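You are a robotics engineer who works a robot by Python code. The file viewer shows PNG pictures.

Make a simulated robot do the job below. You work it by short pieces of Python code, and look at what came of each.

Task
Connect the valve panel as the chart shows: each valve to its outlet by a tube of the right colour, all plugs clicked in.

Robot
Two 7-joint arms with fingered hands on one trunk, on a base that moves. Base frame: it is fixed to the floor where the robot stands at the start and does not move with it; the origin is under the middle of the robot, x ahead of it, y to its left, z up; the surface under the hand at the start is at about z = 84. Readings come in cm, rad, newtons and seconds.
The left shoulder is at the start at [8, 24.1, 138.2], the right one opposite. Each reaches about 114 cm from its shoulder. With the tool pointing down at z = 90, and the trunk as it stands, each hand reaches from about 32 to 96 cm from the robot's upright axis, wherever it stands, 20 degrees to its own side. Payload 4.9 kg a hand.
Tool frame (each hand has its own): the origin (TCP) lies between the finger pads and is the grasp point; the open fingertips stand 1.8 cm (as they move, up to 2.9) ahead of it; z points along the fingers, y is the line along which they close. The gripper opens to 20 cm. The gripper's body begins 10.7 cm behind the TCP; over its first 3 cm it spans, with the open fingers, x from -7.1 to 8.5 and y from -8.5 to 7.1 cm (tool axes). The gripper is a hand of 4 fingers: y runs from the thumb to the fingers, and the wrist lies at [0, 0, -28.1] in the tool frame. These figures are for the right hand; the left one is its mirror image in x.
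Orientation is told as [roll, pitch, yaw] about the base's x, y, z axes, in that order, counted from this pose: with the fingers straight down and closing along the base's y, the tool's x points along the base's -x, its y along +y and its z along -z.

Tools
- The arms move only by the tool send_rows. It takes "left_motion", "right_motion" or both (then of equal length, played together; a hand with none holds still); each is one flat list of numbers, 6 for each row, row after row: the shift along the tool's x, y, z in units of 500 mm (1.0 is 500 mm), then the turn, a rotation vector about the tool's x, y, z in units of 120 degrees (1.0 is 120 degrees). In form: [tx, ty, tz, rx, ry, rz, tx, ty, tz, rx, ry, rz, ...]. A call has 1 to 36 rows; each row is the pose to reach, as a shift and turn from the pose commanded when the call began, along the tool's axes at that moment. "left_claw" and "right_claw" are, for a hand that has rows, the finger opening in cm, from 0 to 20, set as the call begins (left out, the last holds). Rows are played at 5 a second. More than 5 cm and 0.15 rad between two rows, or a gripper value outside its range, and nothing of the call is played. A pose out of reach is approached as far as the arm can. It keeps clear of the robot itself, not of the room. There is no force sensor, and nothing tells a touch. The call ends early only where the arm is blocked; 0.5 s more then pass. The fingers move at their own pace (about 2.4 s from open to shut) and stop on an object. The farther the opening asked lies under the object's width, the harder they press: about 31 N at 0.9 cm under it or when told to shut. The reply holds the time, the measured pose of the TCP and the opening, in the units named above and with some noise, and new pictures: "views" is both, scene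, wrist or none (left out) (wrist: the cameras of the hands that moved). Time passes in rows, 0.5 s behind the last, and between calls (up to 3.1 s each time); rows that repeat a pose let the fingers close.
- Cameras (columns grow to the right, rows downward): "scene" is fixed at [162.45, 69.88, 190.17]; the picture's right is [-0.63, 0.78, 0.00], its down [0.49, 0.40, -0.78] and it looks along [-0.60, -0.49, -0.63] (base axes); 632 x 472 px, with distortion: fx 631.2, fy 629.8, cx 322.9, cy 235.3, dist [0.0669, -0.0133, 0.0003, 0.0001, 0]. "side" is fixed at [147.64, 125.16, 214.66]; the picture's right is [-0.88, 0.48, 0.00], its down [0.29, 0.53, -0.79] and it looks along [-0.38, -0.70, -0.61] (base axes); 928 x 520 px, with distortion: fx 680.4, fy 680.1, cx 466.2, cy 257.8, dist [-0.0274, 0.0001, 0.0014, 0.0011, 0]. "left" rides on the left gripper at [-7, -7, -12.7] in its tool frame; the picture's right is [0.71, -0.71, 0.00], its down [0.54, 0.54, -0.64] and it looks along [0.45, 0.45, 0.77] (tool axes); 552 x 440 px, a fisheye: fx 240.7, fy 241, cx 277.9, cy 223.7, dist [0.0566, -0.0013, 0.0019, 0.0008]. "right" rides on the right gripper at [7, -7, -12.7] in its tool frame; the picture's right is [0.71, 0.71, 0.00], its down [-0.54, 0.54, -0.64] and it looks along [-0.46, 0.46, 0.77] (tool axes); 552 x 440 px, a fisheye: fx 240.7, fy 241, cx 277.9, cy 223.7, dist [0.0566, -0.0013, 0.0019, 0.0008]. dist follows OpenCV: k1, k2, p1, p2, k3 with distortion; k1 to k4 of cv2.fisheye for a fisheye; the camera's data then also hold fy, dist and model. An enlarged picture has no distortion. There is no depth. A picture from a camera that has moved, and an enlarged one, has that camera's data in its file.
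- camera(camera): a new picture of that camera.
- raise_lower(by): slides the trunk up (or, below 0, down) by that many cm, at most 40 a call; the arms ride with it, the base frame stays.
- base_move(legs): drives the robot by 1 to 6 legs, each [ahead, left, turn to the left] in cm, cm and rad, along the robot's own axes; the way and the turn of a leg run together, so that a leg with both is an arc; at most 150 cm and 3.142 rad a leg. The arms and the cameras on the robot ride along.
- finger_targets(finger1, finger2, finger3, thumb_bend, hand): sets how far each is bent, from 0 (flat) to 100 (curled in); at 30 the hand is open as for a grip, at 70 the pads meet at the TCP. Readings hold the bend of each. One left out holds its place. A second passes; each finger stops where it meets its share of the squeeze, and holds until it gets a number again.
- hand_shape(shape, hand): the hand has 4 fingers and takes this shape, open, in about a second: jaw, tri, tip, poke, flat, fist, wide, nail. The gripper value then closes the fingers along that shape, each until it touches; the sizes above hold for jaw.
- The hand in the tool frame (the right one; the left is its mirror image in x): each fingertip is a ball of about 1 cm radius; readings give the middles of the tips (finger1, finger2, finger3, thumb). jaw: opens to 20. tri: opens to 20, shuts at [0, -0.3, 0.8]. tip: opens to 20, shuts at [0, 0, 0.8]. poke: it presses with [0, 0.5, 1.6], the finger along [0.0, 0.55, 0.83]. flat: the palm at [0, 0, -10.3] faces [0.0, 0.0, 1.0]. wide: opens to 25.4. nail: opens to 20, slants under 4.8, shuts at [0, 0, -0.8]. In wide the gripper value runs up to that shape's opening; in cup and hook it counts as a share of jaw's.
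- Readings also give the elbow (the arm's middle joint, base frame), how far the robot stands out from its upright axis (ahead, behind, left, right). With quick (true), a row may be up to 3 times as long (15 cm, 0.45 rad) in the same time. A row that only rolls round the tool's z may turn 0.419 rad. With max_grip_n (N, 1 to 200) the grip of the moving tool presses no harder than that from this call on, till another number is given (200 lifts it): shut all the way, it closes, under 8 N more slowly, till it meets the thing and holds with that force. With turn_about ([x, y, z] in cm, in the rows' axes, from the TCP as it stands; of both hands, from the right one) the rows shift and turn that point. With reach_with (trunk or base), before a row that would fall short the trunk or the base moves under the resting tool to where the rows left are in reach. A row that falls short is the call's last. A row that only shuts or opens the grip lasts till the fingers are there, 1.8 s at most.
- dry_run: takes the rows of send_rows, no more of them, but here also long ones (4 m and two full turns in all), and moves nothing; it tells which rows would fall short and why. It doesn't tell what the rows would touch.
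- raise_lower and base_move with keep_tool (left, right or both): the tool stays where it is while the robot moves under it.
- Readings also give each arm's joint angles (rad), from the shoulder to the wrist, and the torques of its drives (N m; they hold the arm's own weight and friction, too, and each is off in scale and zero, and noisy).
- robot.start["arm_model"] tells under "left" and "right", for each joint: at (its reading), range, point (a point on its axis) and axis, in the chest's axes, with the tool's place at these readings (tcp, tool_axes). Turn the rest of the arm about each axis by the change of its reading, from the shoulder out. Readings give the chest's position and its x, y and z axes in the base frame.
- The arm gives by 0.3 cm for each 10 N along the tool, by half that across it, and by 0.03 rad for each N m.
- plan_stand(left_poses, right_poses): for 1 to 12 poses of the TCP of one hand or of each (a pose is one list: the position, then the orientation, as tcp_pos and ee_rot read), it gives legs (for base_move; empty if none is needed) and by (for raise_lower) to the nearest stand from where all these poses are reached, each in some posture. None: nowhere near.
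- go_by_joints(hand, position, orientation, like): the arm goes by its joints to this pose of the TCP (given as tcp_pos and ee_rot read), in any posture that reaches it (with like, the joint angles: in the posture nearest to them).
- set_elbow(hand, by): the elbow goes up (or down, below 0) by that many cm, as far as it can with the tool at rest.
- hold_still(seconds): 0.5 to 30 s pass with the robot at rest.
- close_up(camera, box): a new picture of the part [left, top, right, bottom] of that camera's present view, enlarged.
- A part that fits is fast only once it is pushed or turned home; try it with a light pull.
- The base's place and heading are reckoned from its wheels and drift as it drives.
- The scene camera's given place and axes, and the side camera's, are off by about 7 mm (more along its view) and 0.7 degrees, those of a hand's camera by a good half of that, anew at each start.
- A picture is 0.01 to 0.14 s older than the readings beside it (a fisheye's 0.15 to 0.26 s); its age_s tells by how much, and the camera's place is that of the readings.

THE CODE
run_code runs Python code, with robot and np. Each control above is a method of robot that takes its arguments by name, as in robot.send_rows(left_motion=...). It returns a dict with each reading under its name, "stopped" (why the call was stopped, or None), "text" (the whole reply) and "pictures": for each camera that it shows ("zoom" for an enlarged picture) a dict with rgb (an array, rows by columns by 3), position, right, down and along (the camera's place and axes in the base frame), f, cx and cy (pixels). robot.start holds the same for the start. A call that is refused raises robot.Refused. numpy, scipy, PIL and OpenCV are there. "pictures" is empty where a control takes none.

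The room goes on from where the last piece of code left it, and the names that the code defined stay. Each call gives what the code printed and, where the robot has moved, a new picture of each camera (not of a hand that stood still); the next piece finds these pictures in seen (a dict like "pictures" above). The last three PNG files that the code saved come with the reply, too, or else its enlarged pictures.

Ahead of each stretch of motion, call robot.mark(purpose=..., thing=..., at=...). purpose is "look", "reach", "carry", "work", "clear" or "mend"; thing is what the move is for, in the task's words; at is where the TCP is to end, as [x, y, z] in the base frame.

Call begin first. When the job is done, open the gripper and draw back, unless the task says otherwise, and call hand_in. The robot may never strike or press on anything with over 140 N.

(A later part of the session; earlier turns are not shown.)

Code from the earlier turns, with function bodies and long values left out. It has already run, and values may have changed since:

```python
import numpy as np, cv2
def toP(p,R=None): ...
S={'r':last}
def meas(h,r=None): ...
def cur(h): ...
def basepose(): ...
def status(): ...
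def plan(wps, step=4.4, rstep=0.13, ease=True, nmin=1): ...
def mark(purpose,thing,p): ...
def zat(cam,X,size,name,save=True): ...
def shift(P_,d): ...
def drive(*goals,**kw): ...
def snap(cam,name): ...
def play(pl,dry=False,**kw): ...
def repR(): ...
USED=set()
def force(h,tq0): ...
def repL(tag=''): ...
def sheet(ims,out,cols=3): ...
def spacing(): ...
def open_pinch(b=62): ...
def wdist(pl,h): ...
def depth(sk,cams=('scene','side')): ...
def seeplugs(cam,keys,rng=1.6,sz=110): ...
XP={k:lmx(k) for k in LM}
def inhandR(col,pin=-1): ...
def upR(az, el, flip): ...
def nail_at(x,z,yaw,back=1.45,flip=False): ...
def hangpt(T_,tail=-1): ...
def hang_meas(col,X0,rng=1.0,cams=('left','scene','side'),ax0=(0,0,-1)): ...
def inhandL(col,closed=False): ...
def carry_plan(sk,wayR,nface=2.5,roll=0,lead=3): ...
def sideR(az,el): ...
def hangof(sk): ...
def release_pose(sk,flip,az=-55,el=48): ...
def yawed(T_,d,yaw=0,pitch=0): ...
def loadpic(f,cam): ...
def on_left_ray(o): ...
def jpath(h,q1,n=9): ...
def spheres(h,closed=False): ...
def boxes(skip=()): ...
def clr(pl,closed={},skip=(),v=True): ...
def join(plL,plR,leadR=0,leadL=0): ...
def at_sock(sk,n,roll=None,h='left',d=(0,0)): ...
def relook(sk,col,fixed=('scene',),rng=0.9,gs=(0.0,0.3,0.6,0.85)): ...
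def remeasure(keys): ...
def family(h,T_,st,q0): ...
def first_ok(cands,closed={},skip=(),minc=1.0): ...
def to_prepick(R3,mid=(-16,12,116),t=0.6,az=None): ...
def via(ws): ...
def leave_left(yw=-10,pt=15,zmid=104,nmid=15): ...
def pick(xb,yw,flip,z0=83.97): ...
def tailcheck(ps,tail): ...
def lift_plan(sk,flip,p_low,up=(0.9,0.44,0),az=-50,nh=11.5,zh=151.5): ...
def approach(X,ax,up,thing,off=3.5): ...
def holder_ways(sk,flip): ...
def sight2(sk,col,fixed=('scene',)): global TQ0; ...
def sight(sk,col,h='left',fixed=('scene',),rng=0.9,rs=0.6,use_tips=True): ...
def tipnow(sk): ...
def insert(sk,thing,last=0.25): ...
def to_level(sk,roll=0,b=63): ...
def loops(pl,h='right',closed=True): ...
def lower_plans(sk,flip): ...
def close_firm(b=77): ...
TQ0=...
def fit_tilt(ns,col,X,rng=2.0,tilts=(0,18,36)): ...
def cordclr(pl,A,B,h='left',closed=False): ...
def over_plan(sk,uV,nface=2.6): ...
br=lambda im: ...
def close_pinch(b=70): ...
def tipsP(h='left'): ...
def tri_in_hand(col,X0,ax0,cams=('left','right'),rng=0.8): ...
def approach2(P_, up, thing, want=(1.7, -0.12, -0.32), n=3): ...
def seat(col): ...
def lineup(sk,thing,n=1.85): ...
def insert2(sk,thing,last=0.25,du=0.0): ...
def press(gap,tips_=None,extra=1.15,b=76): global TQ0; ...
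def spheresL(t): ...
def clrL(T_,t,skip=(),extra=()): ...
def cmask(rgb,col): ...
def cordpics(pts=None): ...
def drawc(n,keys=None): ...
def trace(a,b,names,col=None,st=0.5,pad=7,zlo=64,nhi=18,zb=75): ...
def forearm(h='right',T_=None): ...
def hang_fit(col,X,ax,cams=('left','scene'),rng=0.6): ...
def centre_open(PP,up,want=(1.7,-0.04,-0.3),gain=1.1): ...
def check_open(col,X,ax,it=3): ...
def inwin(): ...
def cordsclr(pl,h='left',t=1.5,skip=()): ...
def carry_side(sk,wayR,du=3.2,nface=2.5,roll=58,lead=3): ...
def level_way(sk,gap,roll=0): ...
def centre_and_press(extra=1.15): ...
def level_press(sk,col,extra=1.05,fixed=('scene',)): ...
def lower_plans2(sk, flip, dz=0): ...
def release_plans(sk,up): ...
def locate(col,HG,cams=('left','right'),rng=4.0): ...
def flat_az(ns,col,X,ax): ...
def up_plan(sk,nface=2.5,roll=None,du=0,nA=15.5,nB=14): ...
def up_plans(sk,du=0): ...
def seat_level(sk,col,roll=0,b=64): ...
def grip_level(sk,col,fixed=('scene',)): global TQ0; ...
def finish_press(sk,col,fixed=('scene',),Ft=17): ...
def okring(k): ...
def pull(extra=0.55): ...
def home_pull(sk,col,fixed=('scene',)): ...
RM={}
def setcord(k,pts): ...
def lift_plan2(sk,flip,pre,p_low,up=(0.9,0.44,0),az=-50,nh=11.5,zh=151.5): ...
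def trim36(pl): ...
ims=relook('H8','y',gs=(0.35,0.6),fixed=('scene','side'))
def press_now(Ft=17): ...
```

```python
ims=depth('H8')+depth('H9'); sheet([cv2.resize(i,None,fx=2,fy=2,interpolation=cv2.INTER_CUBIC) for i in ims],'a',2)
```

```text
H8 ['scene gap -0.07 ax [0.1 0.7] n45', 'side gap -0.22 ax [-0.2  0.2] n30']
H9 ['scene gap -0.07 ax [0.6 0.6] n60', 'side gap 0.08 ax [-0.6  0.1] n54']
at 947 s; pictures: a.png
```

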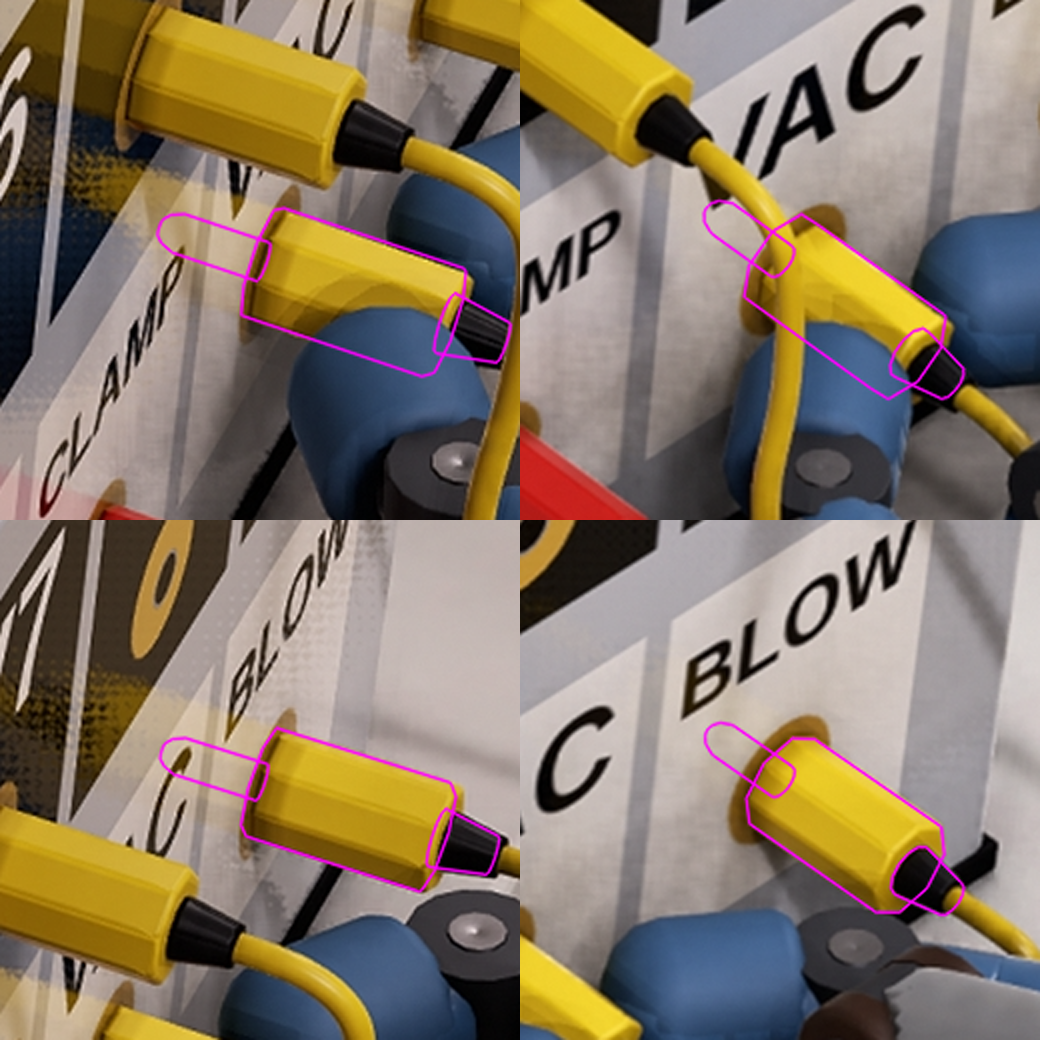

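```python
pull(0.58)
```

```text
pull 1.47 err [ 0.08 -0.39 -0.06] F on plug [1. 6. 2.] tips [-1.49  0.11  0.64  1.5   0.08  0.58]
spacing 2.99
at 948 s; pictures: scene, left, side
```

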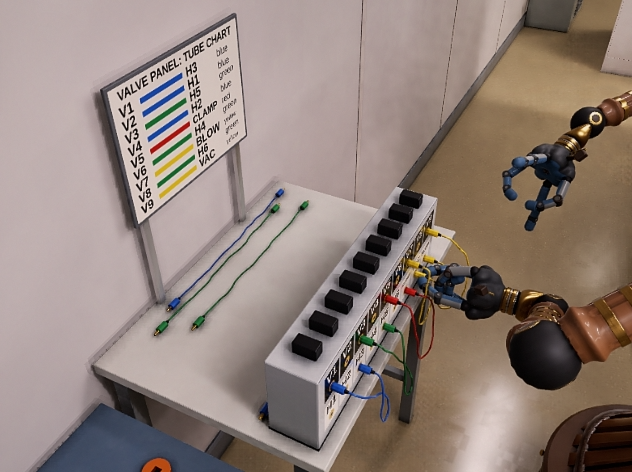

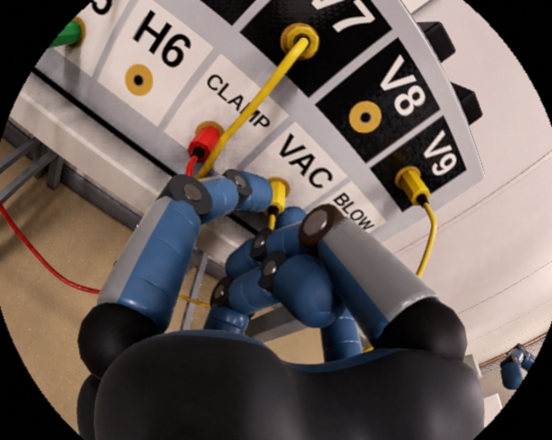

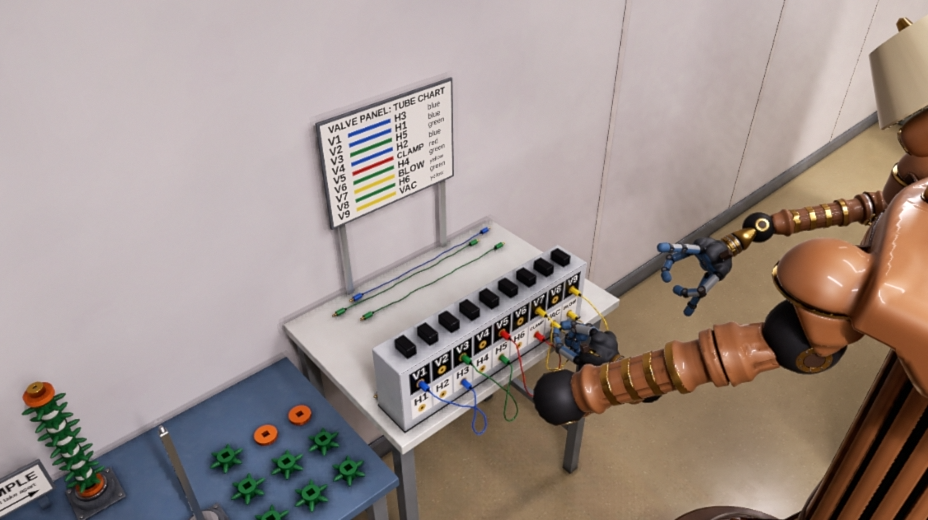

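```python
ims=depth('H8'); a=zat('scene',[-19,10,86],110,'a',0); b=zat('side',[-19,10,86],150,'b',0); c=snap('right','c'); d=zat('right',[-19,10,86],190,'d',0)
sheet([a['rgb'],b['rgb'],d['rgb'],cv2.resize(ims[0],None,fx=2,fy=2)],'a',2)
print({k:np.round(v,2).tolist() for k,v in XP.items()})
```

```text
H8 ['scene gap -0.08 ax [0.1 0.9] n46', 'side gap -0.07 ax [-1.  1.] n33']
{'b1L': [13.44, -48.48, 84.61, 0.02, 0.0, 0.0], 'g2R': [-37.91, -40.01, 84.61, -3.12, 0.0, -0.0], 'y2L': [28.13, -24.8, 84.61, 0.33, -0.0, 0.0], 'y2R': [-22.02, -43.49, 84.61, -2.84, 0.0, 0.0], 'g1L': [20.78, -46.21, 84.61, 0.0, 0.0, 0.0], 'y1L': [27.96, -37.69, 84.61, 0.09, 0.0, 0.0], 'b2R': [-35.32, -35.3, 84.61, -3.13, 0.0, 0.0], 'y1R': [-22.28, -32.79, 84.61, -2.69, 0.0, 0.0], 'rR': [-41.55, -14.46, 84.61, 3.03, 0.0, 0.0], 'b3R': [-24.55, -13.9, 84.61, -3.13, 0.0, 0.0], 'g3L': [20.23, -23.89, 84.61, 0.08, 0.0, 0.0], 'rL': [11.67, -20.88, 84.61, -0.11, 0.0, 0.0], 'b2L': [18.26, -35.01, 84.61, 0.01, 0.0, 0.0], 'b3L': [29.07, -13.59, 84.61, 0.02, 0.0, 0.0], 'g1R': [-32.8, -46.66, 84.61, -3.13, 0.0, 0.0], 'b1R': [-40.19, -49.45, 84.61, -3.12, 0.0, 0.0], 'g2L': [15.75, -39.7, 84.61, 0.01, 0.0, 0.0], 'g3R': [-33.26, -28.27, 84.61, -3.06, -0.0, -0.0], 'bA': [15.61, -34.14, 84.64, 1.06, -0.08, -0.03], 'bB': [0.69, -33.26, 84.72, 0.75, -0.02, 0.08]}
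at 948 s; pictures: a.png
```

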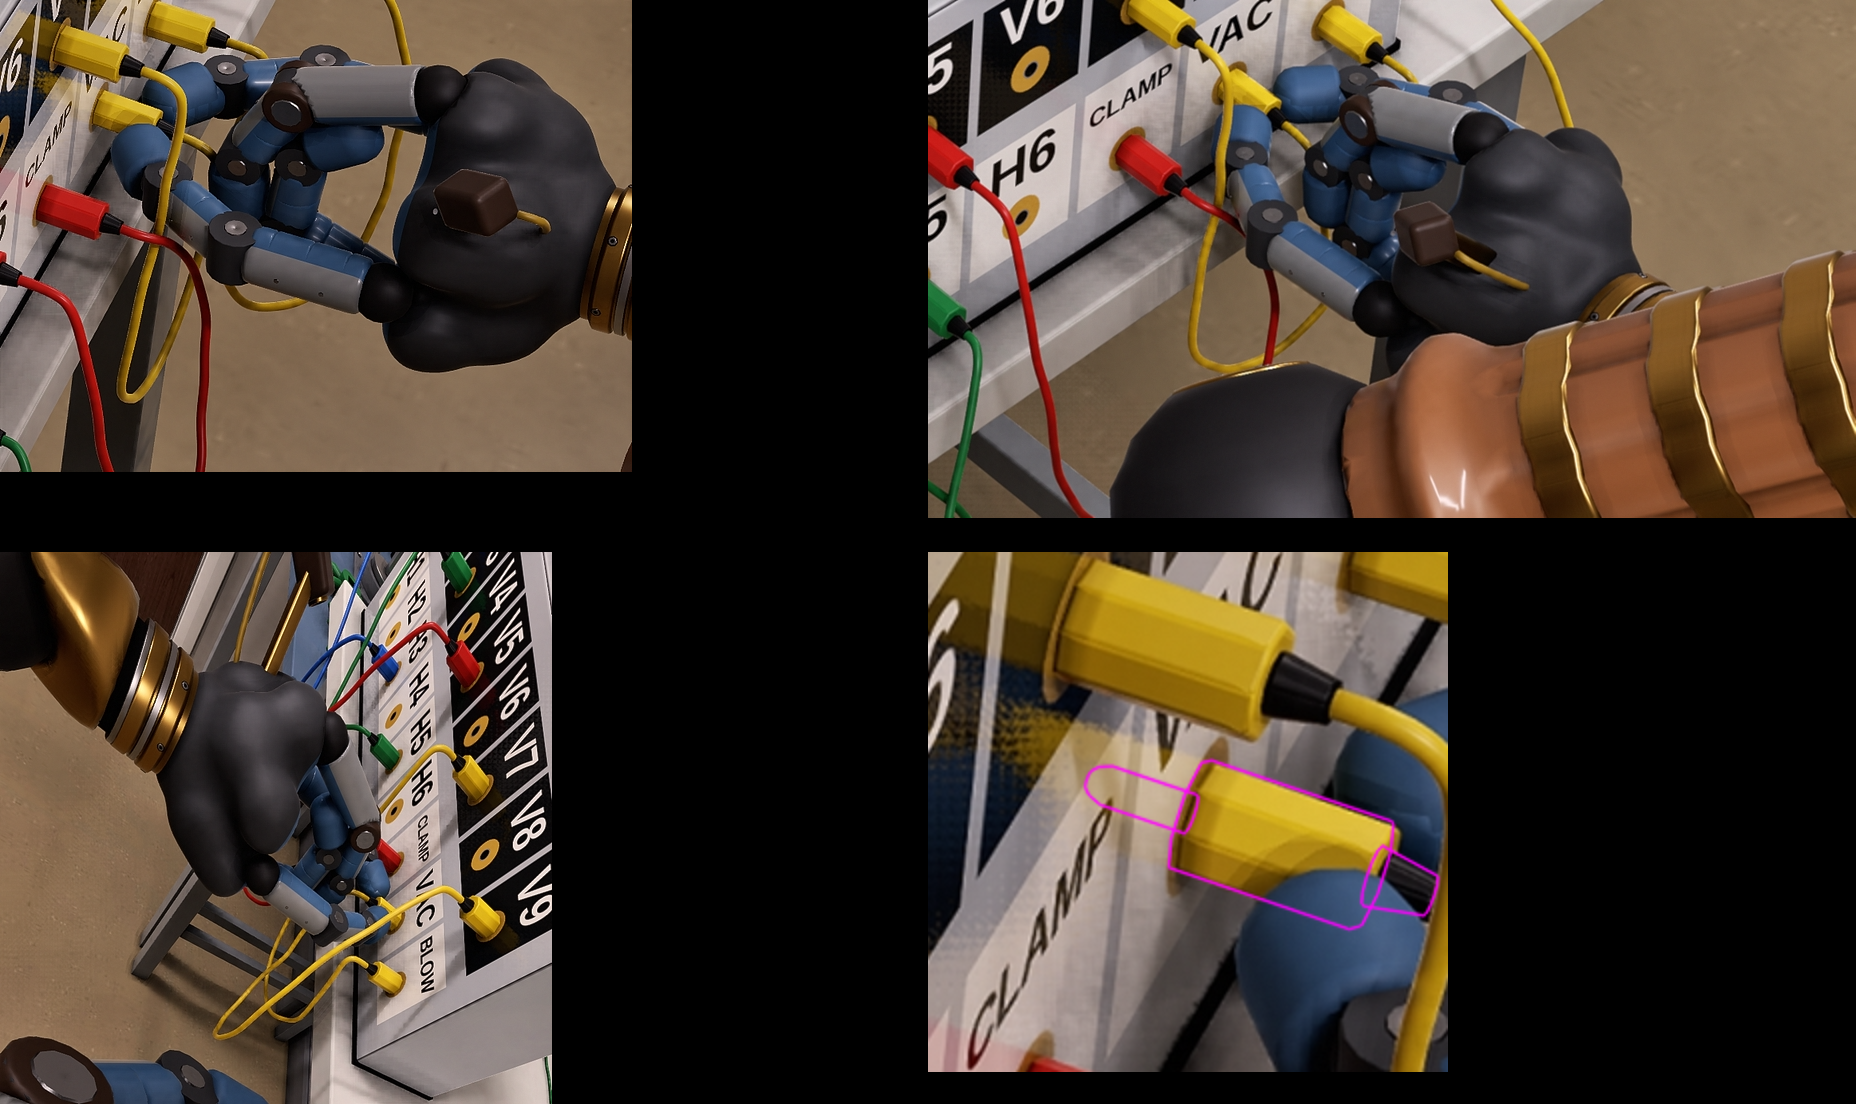

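```python
USED.add('H8')
print([l for l in S['r']['text'].split('\n') if 'stand' in l])
ims=remeasure(['g2R','g2L','g1R','g1L','b1R','b1L']); sheet(ims,'a',4)
for k in ['g2R','g2L','g1R','g1L','b1R','b1L']: print(k,RM[k][0][:4],RM[k][1][:4])
```

```text
['stands out: [69.8, 30.0, 54.9, 74.9]']
g2R ['tscene'] g [-37.93 -40.    84.61] yaw -179.1 pitch 0.0 roll -0 ['53/68']
g2R ['tside'] g [-37.85 -40.01  84.61] yaw -178.8 pitch 0.0 roll -0 ['65/72']
g2L ['tscene'] g [ 15.74 -39.72  84.61] yaw 1.2 pitch -0.0 roll -0 ['91/96']
g2L ['tside'] g [ 15.72 -39.7   84.61] yaw 1.1 pitch 0.0 roll -0 ['91/93']
g1R ['tscene'] g [-32.82 -46.63  84.61] yaw -179.2 pitch 0.0 roll -0 ['59/70']
g1R ['tside'] g [-32.75 -46.63  84.61] yaw -179.1 pitch -0.0 roll -0 ['67/74']
g1L ['tscene'] g [ 20.82 -46.19  84.61] yaw -0.0 pitch 0.0 roll 0 ['77/100']
g1L ['tside'] g [ 20.8  -46.17  84.61] yaw 0.4 pitch 0.0 roll 0 ['87/91']
b1R ['tscene'] b [-40.15 -49.42  84.61] yaw -178.6 pitch 0.0 roll -0 ['64/66']
b1R ['tside'] b [-40.09 -49.38  84.61] yaw -178.6 pitch -0.0 roll -0 ['69/72']
b1L ['tscene'] b [ 13.48 -48.46  84.61] yaw 0.4 pitch 0.0 roll 0 ['81/96']
b1L ['tside'] b [ 13.46 -48.42  84.61] yaw 0.9 pitch 0.0 roll 0 ['85/88']
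g2R [-37.93 -40.    84.61  -3.13] [-37.85 -40.01  84.61  -3.12]
g2L [ 15.74 -39.72  84.61   0.02] [ 15.72 -39.7   84.61   0.02]
g1R [-32.82 -46.63  84.61  -3.13] [-32.75 -46.63  84.61  -3.13]
g1L [ 20.82 -46.19  84.61  -0.  ] [ 20.8  -46.17  84.61   0.01]
b1R [-40.15 -49.42  84.61  -3.12] [-40.09 -49.38  84.61  -3.12]
b1L [ 13.48 -48.46  84.61   0.01] [ 13.46 -48.42  84.61   0.02]
at 948 s; pictures: a.png
```

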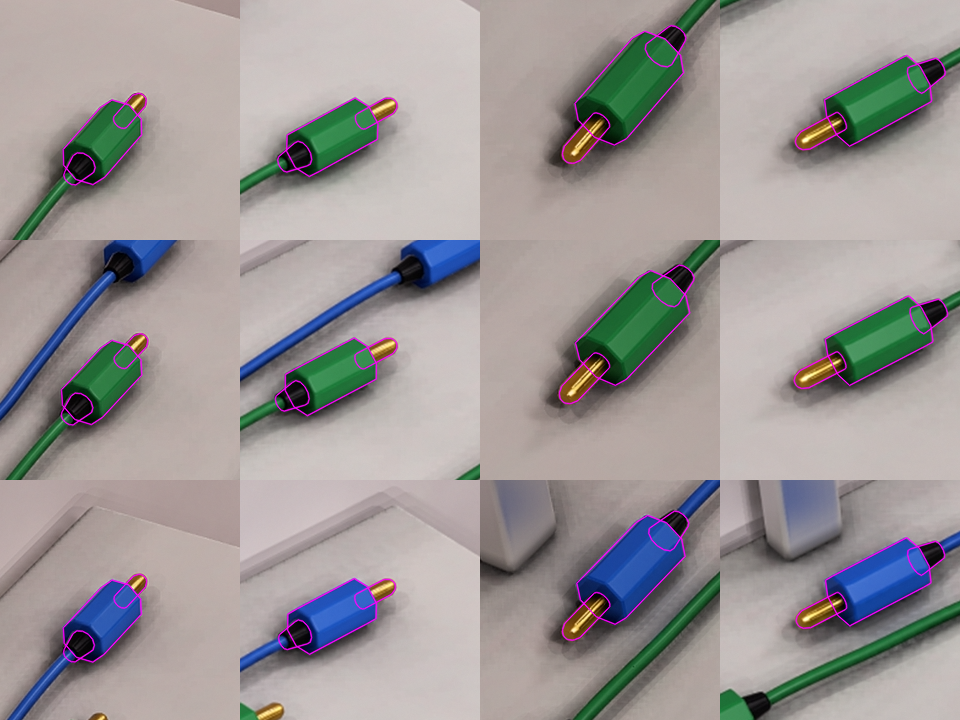

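```python
x=XP['g2R']; YW=x[3]; B1=np.array([-22,43,np.radians(-90)]); dB=np.r_[B1[:2]-basepose()[:2],0]
R3=shift(nail_at(x,118,YW,flip=False),-dB); print(R3[0])
pl=first_ok([join(leave_left(),via([((-48,8,114),upR(-8,45,True))])),join(leave_left(),via([((-48,8,114),upR(-30,60,False))]))],skip=('H8',),minc=-0.3)
print(cur('right')[1],R3[1])
if pl: print(len(pl['left']),wdist(pl,'right'),wdist(pl,'left')); cordsclr(pl,t=2.45); cordsclr(pl,'right')
```

```text
[-45.21 -12.2  118.  ]
rows 26 every row is in reach
left H7 0.6 (row 0, at [-4.   0.   0.9]); H9 1.1 (row 0, at [4.  0.  0.9]); panel 3.4 (row 0, at [-4.   0.   0.9])
right blocks 10.9 (row 11, at [14.6  0.  -1. ]); panel 14.2 (row 11, at [14.6  0.  -1. ]); table 17.8 (row 0, at [-14.6   0.   -1. ])
hands 21.5 (row 0)
candidate 0
[[ 0.44 -0.37  0.82]
 [-0.18 -0.93 -0.33]
 [ 0.88 -0.   -0.47]] [[ 1.    0.02  0.  ]
 [ 0.02 -1.    0.  ]
 [-0.    0.   -1.  ]]
26 [47. 47. 48. 50. 53. 57. 60. 64. 67. 71. 75. 76. 76. 76. 76. 76. 76. 76. 76. 76. 76. 76. 76. 76. 76. 76.] [55. 50. 46. 44. 42. 41. 41. 41. 41. 42. 43. 43. 44. 45. 46. 47. 47. 47. 47. 46. 45. 44. 44. 44. 45. 45.]
left to cords: ['V7 [(0, 0.7)] at [-4.45  0.   -1.2 ]', 'V5 [(0, 1.0)] at [-4.45  0.   -1.2 ]']
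right to cords: []
at 948 s; pictures: scene, side
```

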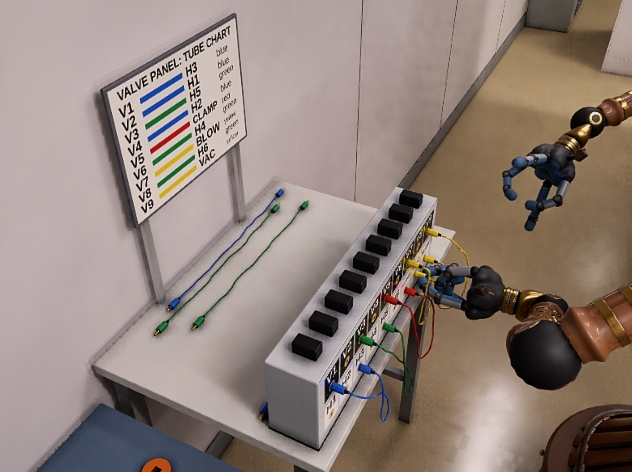

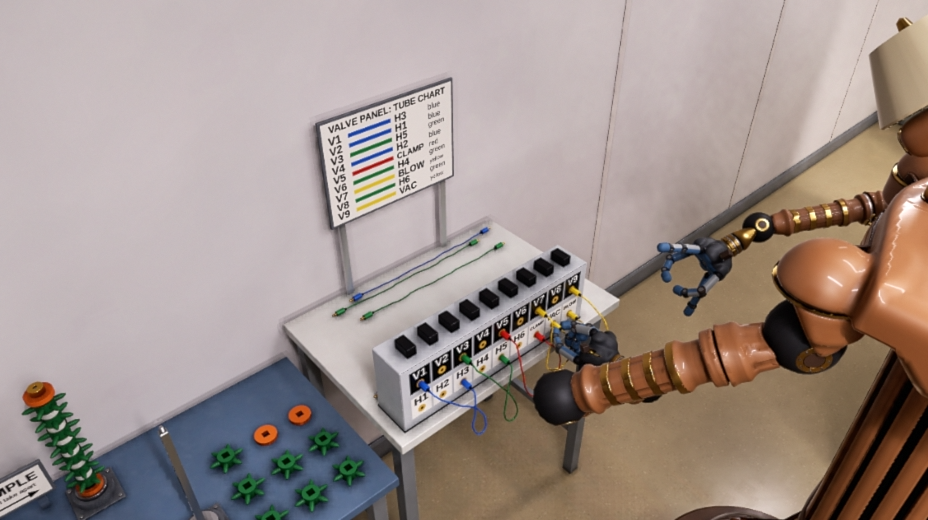

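```python
Tt=toP(*meas('left')); print(clrL(Tt,2.75,skip=('H8',)))
mark('clear','yellow tube',pl['left'][-1][0]); open_pinch(63); play(pl); status()
```

```text
H7 -0.1 [-4.8, 0.0, -1.2] | H9 0.4 [4.8, 0.0, -1.2] | panel 1.2 [-2.8, 0.0, 0.9]
bend [64.0, 100.0, 63.0, 93.0] spacing 5.42
t 956.1 base [-30.75  70.82] -89.1 chest z 137.36
left tcp [  0.18  12.5  121.05] err [-0.02  0.22  0.05] [ 0.   -0.01 -0.05] elbow [ 30.97  58.58 161.17] q [ 1.54  2.17 -1.9   2.26 -0.03  0.34  1.67] bend [63.0, 100.0, 63.0, 92.0]
right tcp [-45.49 -12.32 118.17] err [-0.28 -0.12  0.17] [0.22 0.23 0.23] elbow [-68.86  22.45 151.12] q [ 0.44  1.91 -1.87  1.2   2.   -1.42  0.67] bend [0.0, 71.0, 0.0, 59.0]
at 956 s; pictures: scene, right, left, side
```

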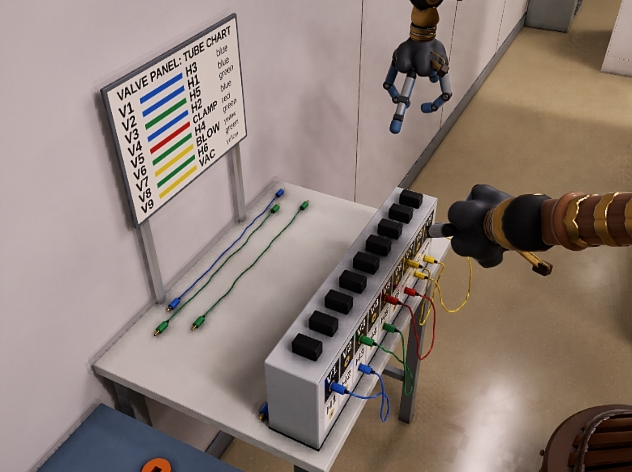

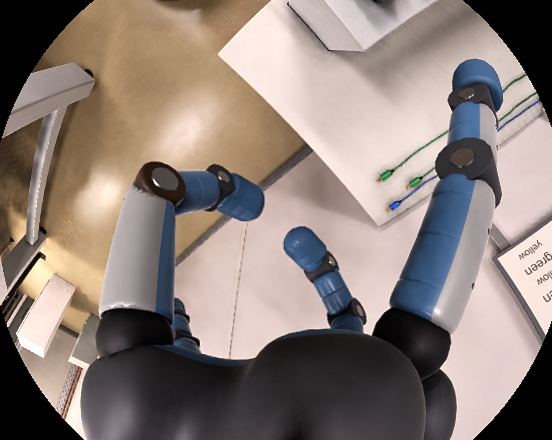

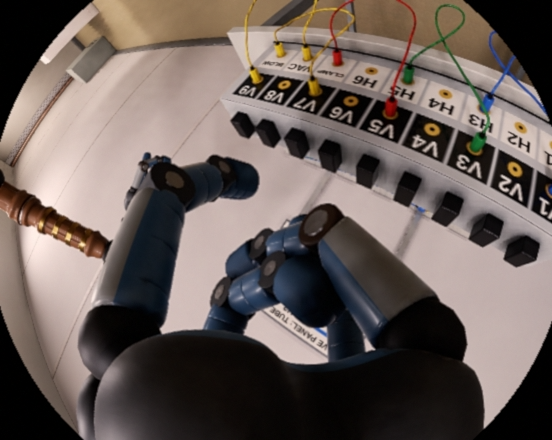

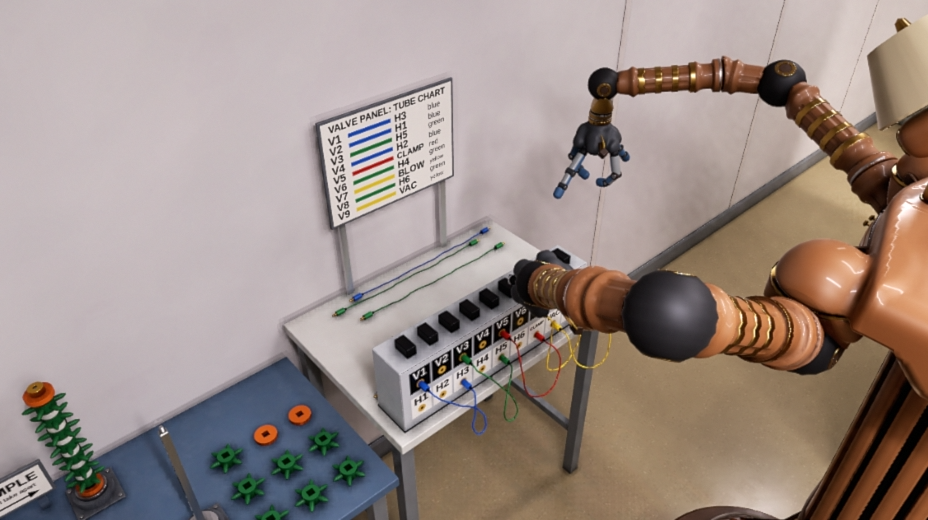

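```python
for k in ('H8','H7','H9'): depth(k)
```

```text
H8 ['scene gap -0.08 ax [0.  1.4] n62', 'side gap 0.07 ax [-1.6  1.5] n50']
H7 ['scene gap 0.04 ax [-0.6  0.7] n60', 'side gap 0.05 ax [-1.4  0.8] n54']
H9 ['scene gap -0.07 ax [0.7 0.7] n60', 'side gap -0.07 ax [0. 0.] n0']
at 956 s; pictures: 1438_zoom.png, 1439_zoom.png, 1440_zoom.png
```

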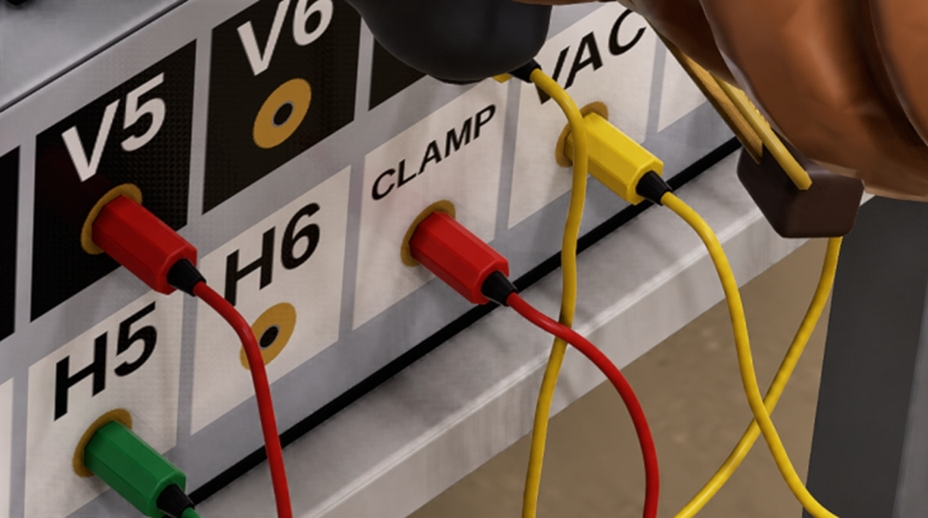

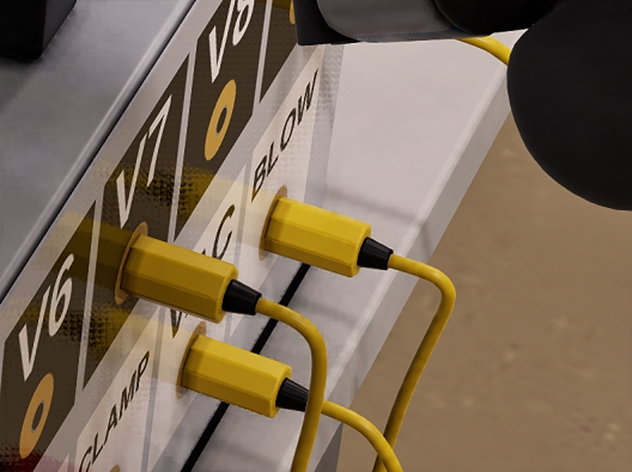

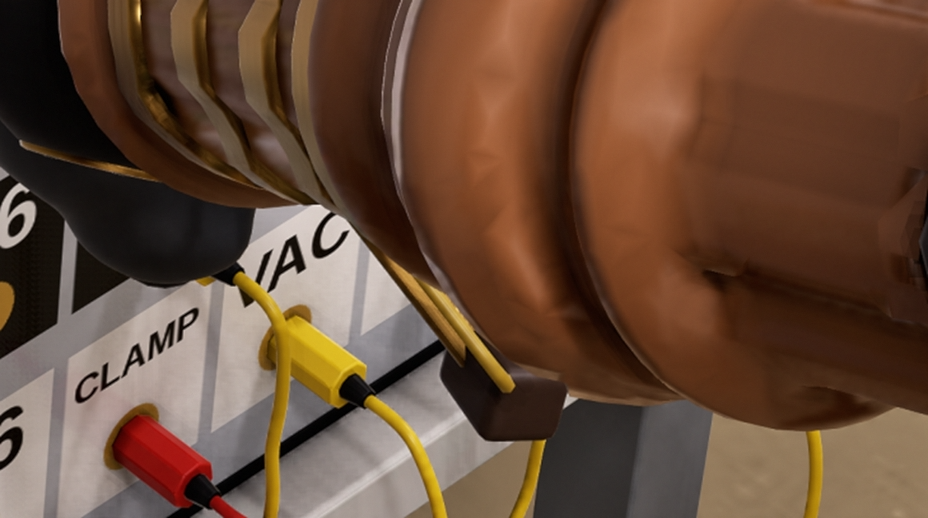

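```python
ns0=cordpics(); 
mark('reach','green tube',nail_at(x,118,YW)[0]); r=drive(B1); print(r.get('stopped')); status()
```

```text
None
t 959.9 base [-22.72  42.59] -90.4 chest z 137.39
left tcp [  7.4  -16.23 120.87] err [0. 0. 0.] [0. 0. 0.] elbow [ 39.66  29.7  159.73] q [ 1.55  2.13 -1.88  2.26 -0.16  0.35  1.78] bend [63.0, 100.0, 63.0, 93.0]
right tcp [-38.43 -40.28 118.04] err [0. 0. 0.] [0. 0. 0.] elbow [-61.18  -5.13 150.71] q [ 0.44  1.9  -1.87  1.2   2.   -1.42  0.67] bend [0.0, 71.0, 0.0, 59.0]
at 960 s; pictures: scene, right, left, side, 1441_zoom.png, 1442_zoom.png
```

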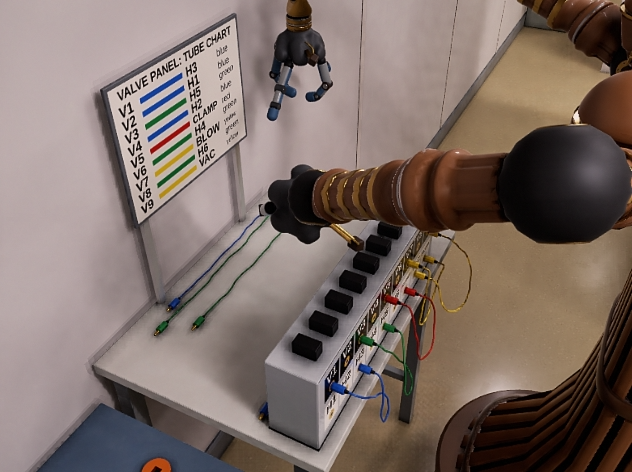

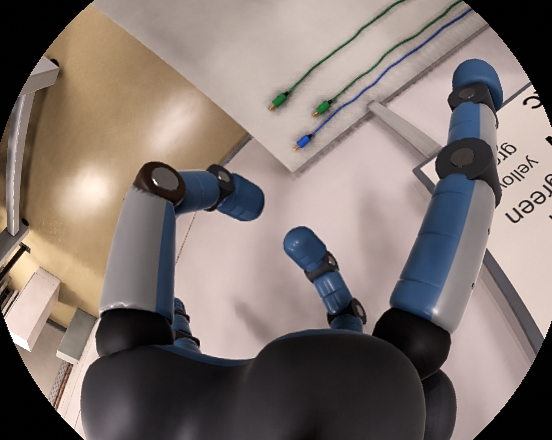

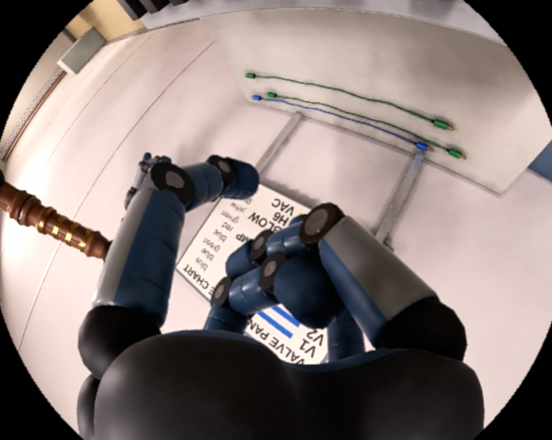

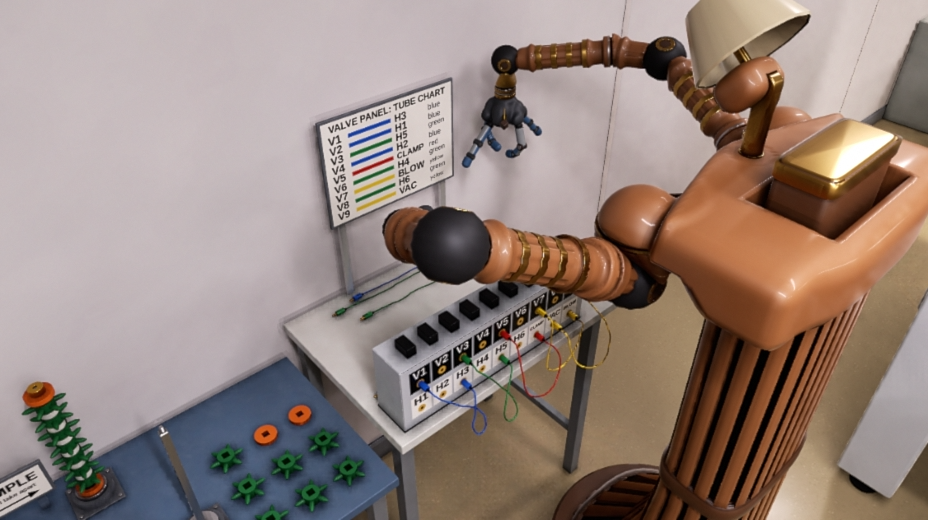

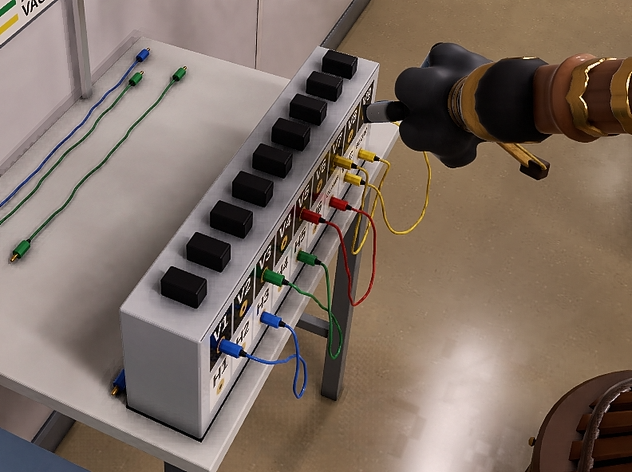

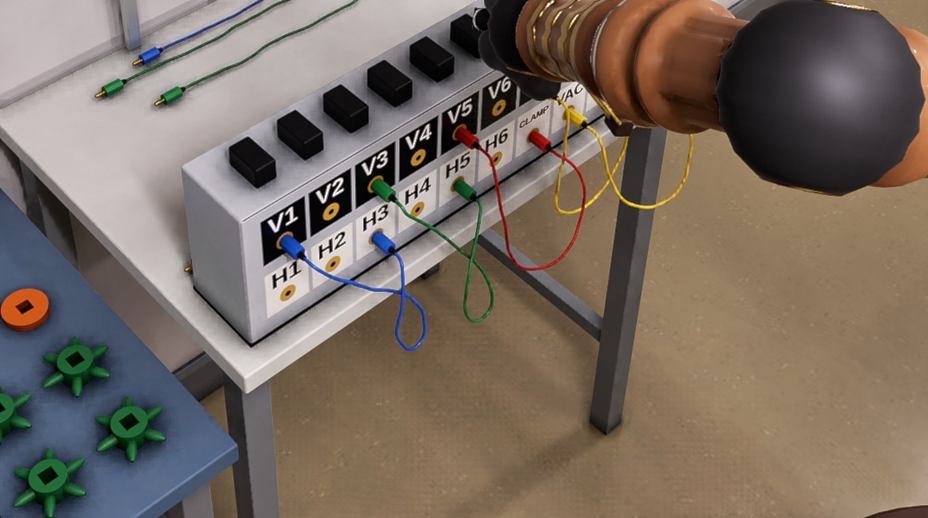

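```python
o=seeplugs('right',['g2R','g1R','b1R'],sz=70)
d=np.mean([o[k][:2]-XP[k][:2] for k in o],0); print(d)
x1=x.copy(); x1[:2]+=d
pl=plan({'right':[nail_at(x1,90.5,YW)]}); print(wdist(pl,'right')); pl=first_ok([pl]); forearm(T_=pl['right'][-1])
```

```text
g2R ['pg2R'] g [-38.42 -39.58  84.61] yaw -181.0 pitch 0.0 roll 0 ['88/101']
   d [-0.51  0.43]
g1R ['pg1R'] g [-33.35 -46.25  84.61] yaw -180.0 pitch 0.0 roll 0 ['95/98']
   d [-0.55  0.4 ]
b1R ['pb1R'] b [-40.74 -48.94  84.61] yaw -179.5 pitch -0.0 roll 0 ['89/95']
   d [-0.55  0.51]
[-0.54  0.45]
[76. 76. 75. 75. 76. 76. 77. 77.]
rows 8 every row is in reach
right table 6.5 (row 7, at [ 0.   2.3 -0.8]); wall 6.6 (row 0, at [ 0.   6.3 -4.6]); chart 7.8 (row 0, at [12.1  0.  -5. ])
candidate 0
forearm axis to ['panel 32.2', 'blocks 32.1', 'chart 15.1'] elbow [-61.18  -5.13 150.71]
at 960 s; pictures: scene, side, a.png
```

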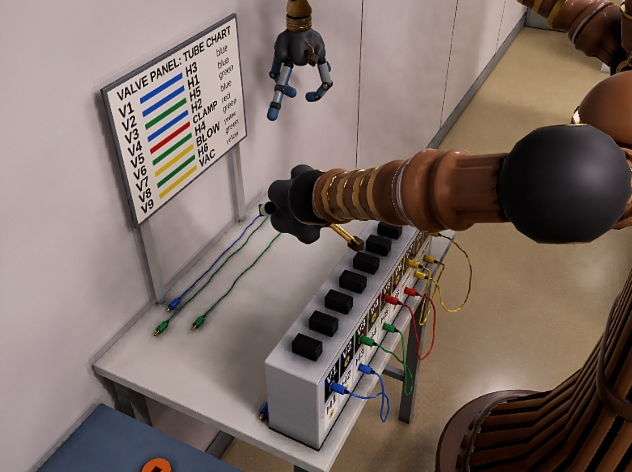

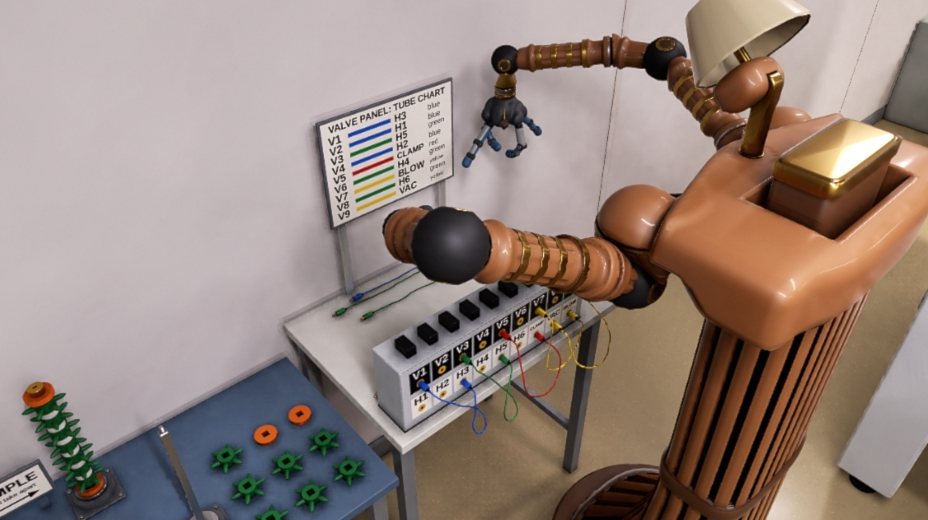

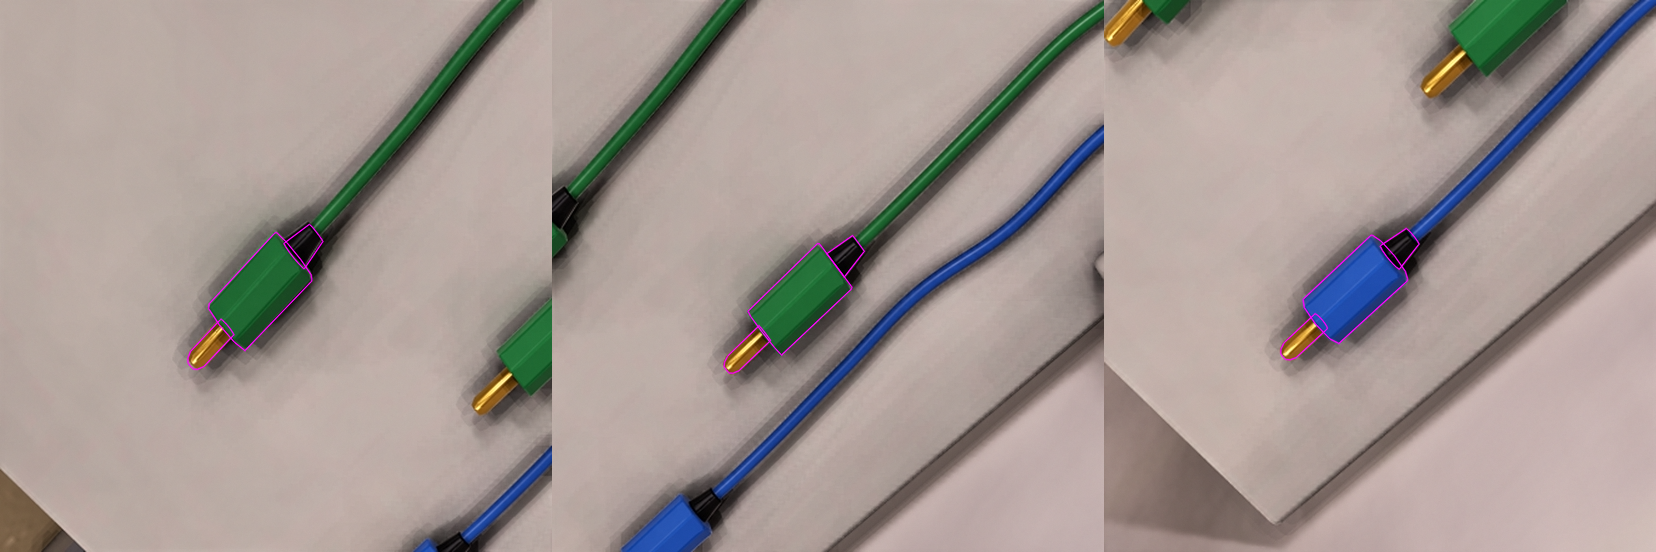

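```python
mark('reach','green tube',nail_at(x1,84.1,YW)[0]); play(pl); repR(); forearm()
```

```text
tcp [-37.11 -39.51  90.42] err [-0.11  0.03 -0.08] tips z [91.92 91.21 91.71 91.26] [ 0.05  2.33 -0.79 -0.03 -2.28 -0.84] open 2.76 tq [-1.68 38.24 11.66 -4.11  0.03 -0.01 -0.03]
forearm axis to ['panel 30.7', 'blocks 30.6', 'chart 15.2'] elbow [-59.6   -7.93 135.74]
at 963 s; pictures: scene, right, side
```

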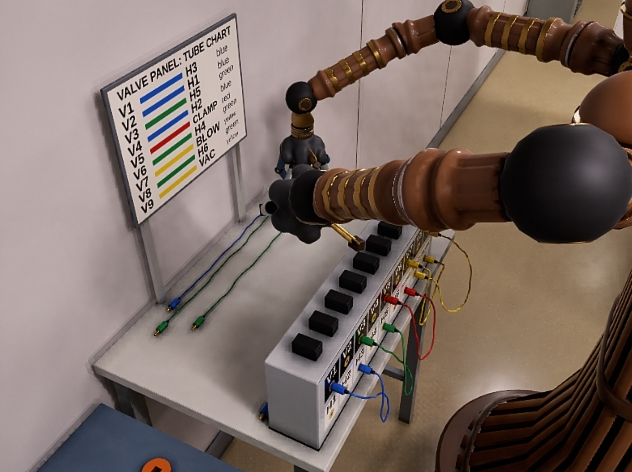

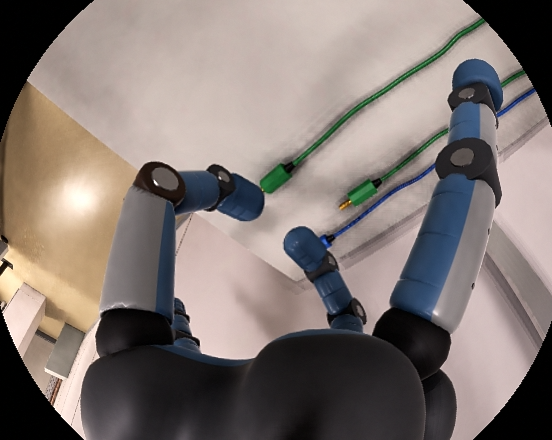

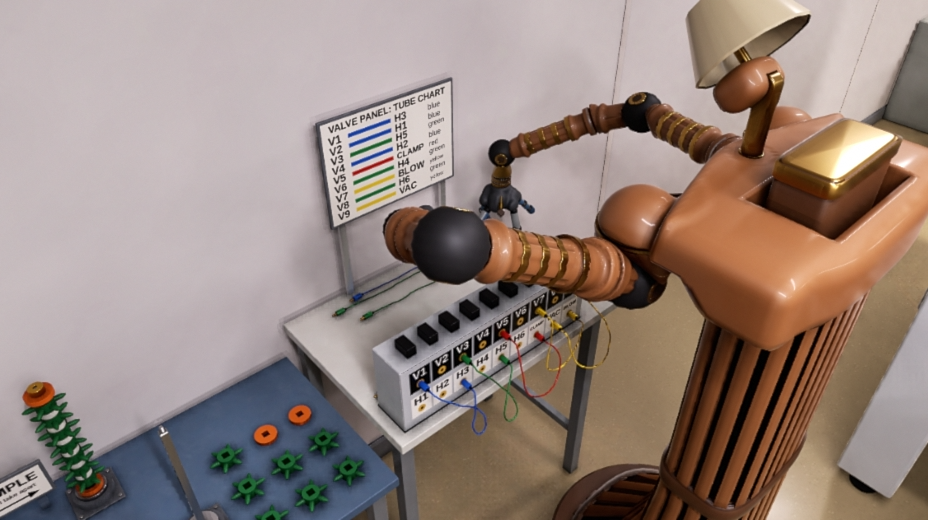

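```python
o=seeplugs('right',['g2R']); xb=o['g2R']
```

```text
g2R ['pg2R'] g [-38.41 -39.64  84.61] yaw -180.3 pitch -0.0 roll -0 ['91/131']
   d [-0.5   0.37]
at 963 s; pictures: a.png
```

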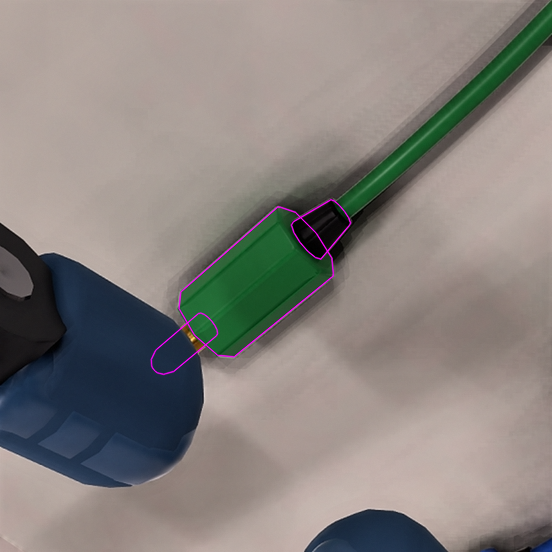

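```python
def pick(xb,yw,flip,z0=83.92):
    e=(toP(*meas('right'))[0]-cur('right')[0])*[0.5,0.5,0]; f=lambda z:shift(nail_at(xb,z,yw,flip=flip),-e)
    zc=cur('right')[0][2]; play({'right':[f(z) for z in (88.5,86.5,85.2,84.4,z0) if z<zc-0.5]}); repR(); T0=f(z0); p=toP(*meas('right'))[0]
    print('miss',p-nail_at(xb,z0,yw,flip=flip)[0])
    if 84.22<p[2]<84.36:
        T0=shift(T0,[0,0,84.12-p[2]]); play({'right':[T0]}); repR(); p=toP(*meas('right'))[0]
    if p[2]>84.22: print('too high'); return False
    play({'right':[T0]},right_claw=0,max_grip_n=5); repR()
    if not 0.9<S['r']['right_opening']<1.7: return False
    mark('carry',THING,T0[0]+[0,0,3.2]); play({'right':[shift(T0,[0,0,0.8*i]) for i in range(1,5)]}); repR(); return True
THING='green tube'; YW=np.radians(-179.8)
okp=pick(xb,YW,False); print(okp)
```

```text
tcp [-36.82 -39.75  84.19] err [ 0.08 -0.09  0.27] tips z [85.66 85.1  85.51 85.03] [ 0.01  2.28 -0.91 -0.03 -2.28 -0.84] open 2.82 tq [-0.03 34.78  8.64 -3.01 -0.28 -0.09  0.05]
miss [ 0.14 -0.1   0.27]
tcp [-36.84 -39.73  84.2 ] err [ 0.06 -0.07  0.28] tips z [85.64 85.   85.55 84.96] [ 0.04  1.74 -0.8   0.   -1.6  -0.76] open 1.38 tq [-1.   34.3   8.55 -2.26 -0.09  0.14  0.09]
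tcp [-36.65 -39.52  87.04] err [ 0.25  0.14 -0.08] tips z [86.74 87.96 86.75 87.98] [-0.02  1.57 -0.92 -0.04 -1.57 -0.94] open 1.42 tq [-1.42 39.09 11.53 -4.01 -0.01  0.13  0.01]
True
at 966 s; pictures: scene, right, side
```

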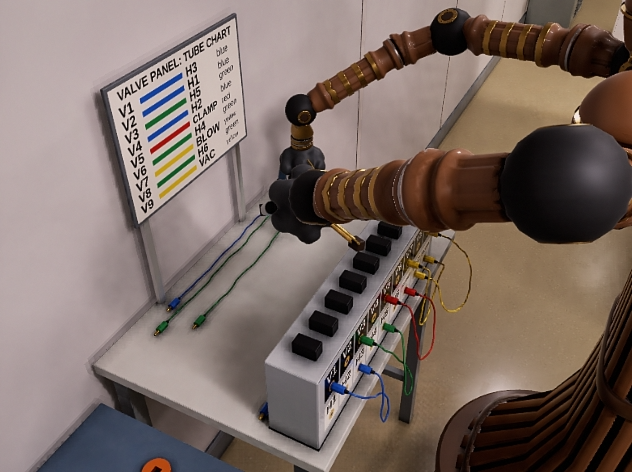

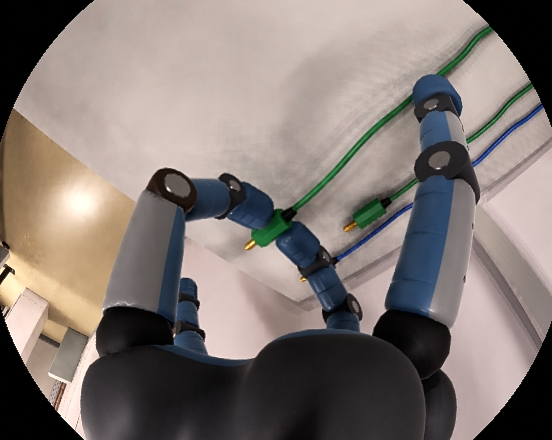

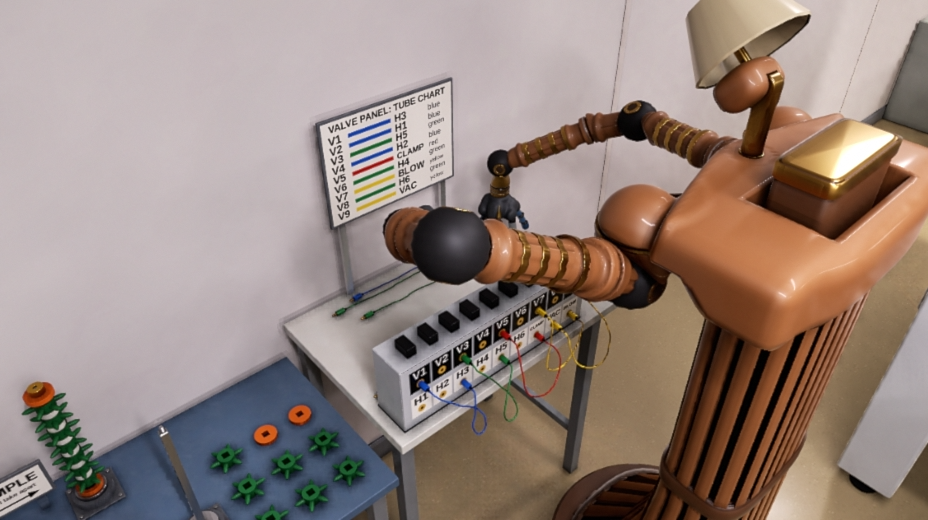

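```python
sheet([inhandR('g',pin=-1)],'a')
```

```text
plug centre in tool [ 0.13 -0.08 -0.89] axis [-0.99  0.08  0.1 ] open 1.42 tips [-0.02  1.57 -0.92 -0.04 -1.57 -0.94]
at 966 s; pictures: a.png
```

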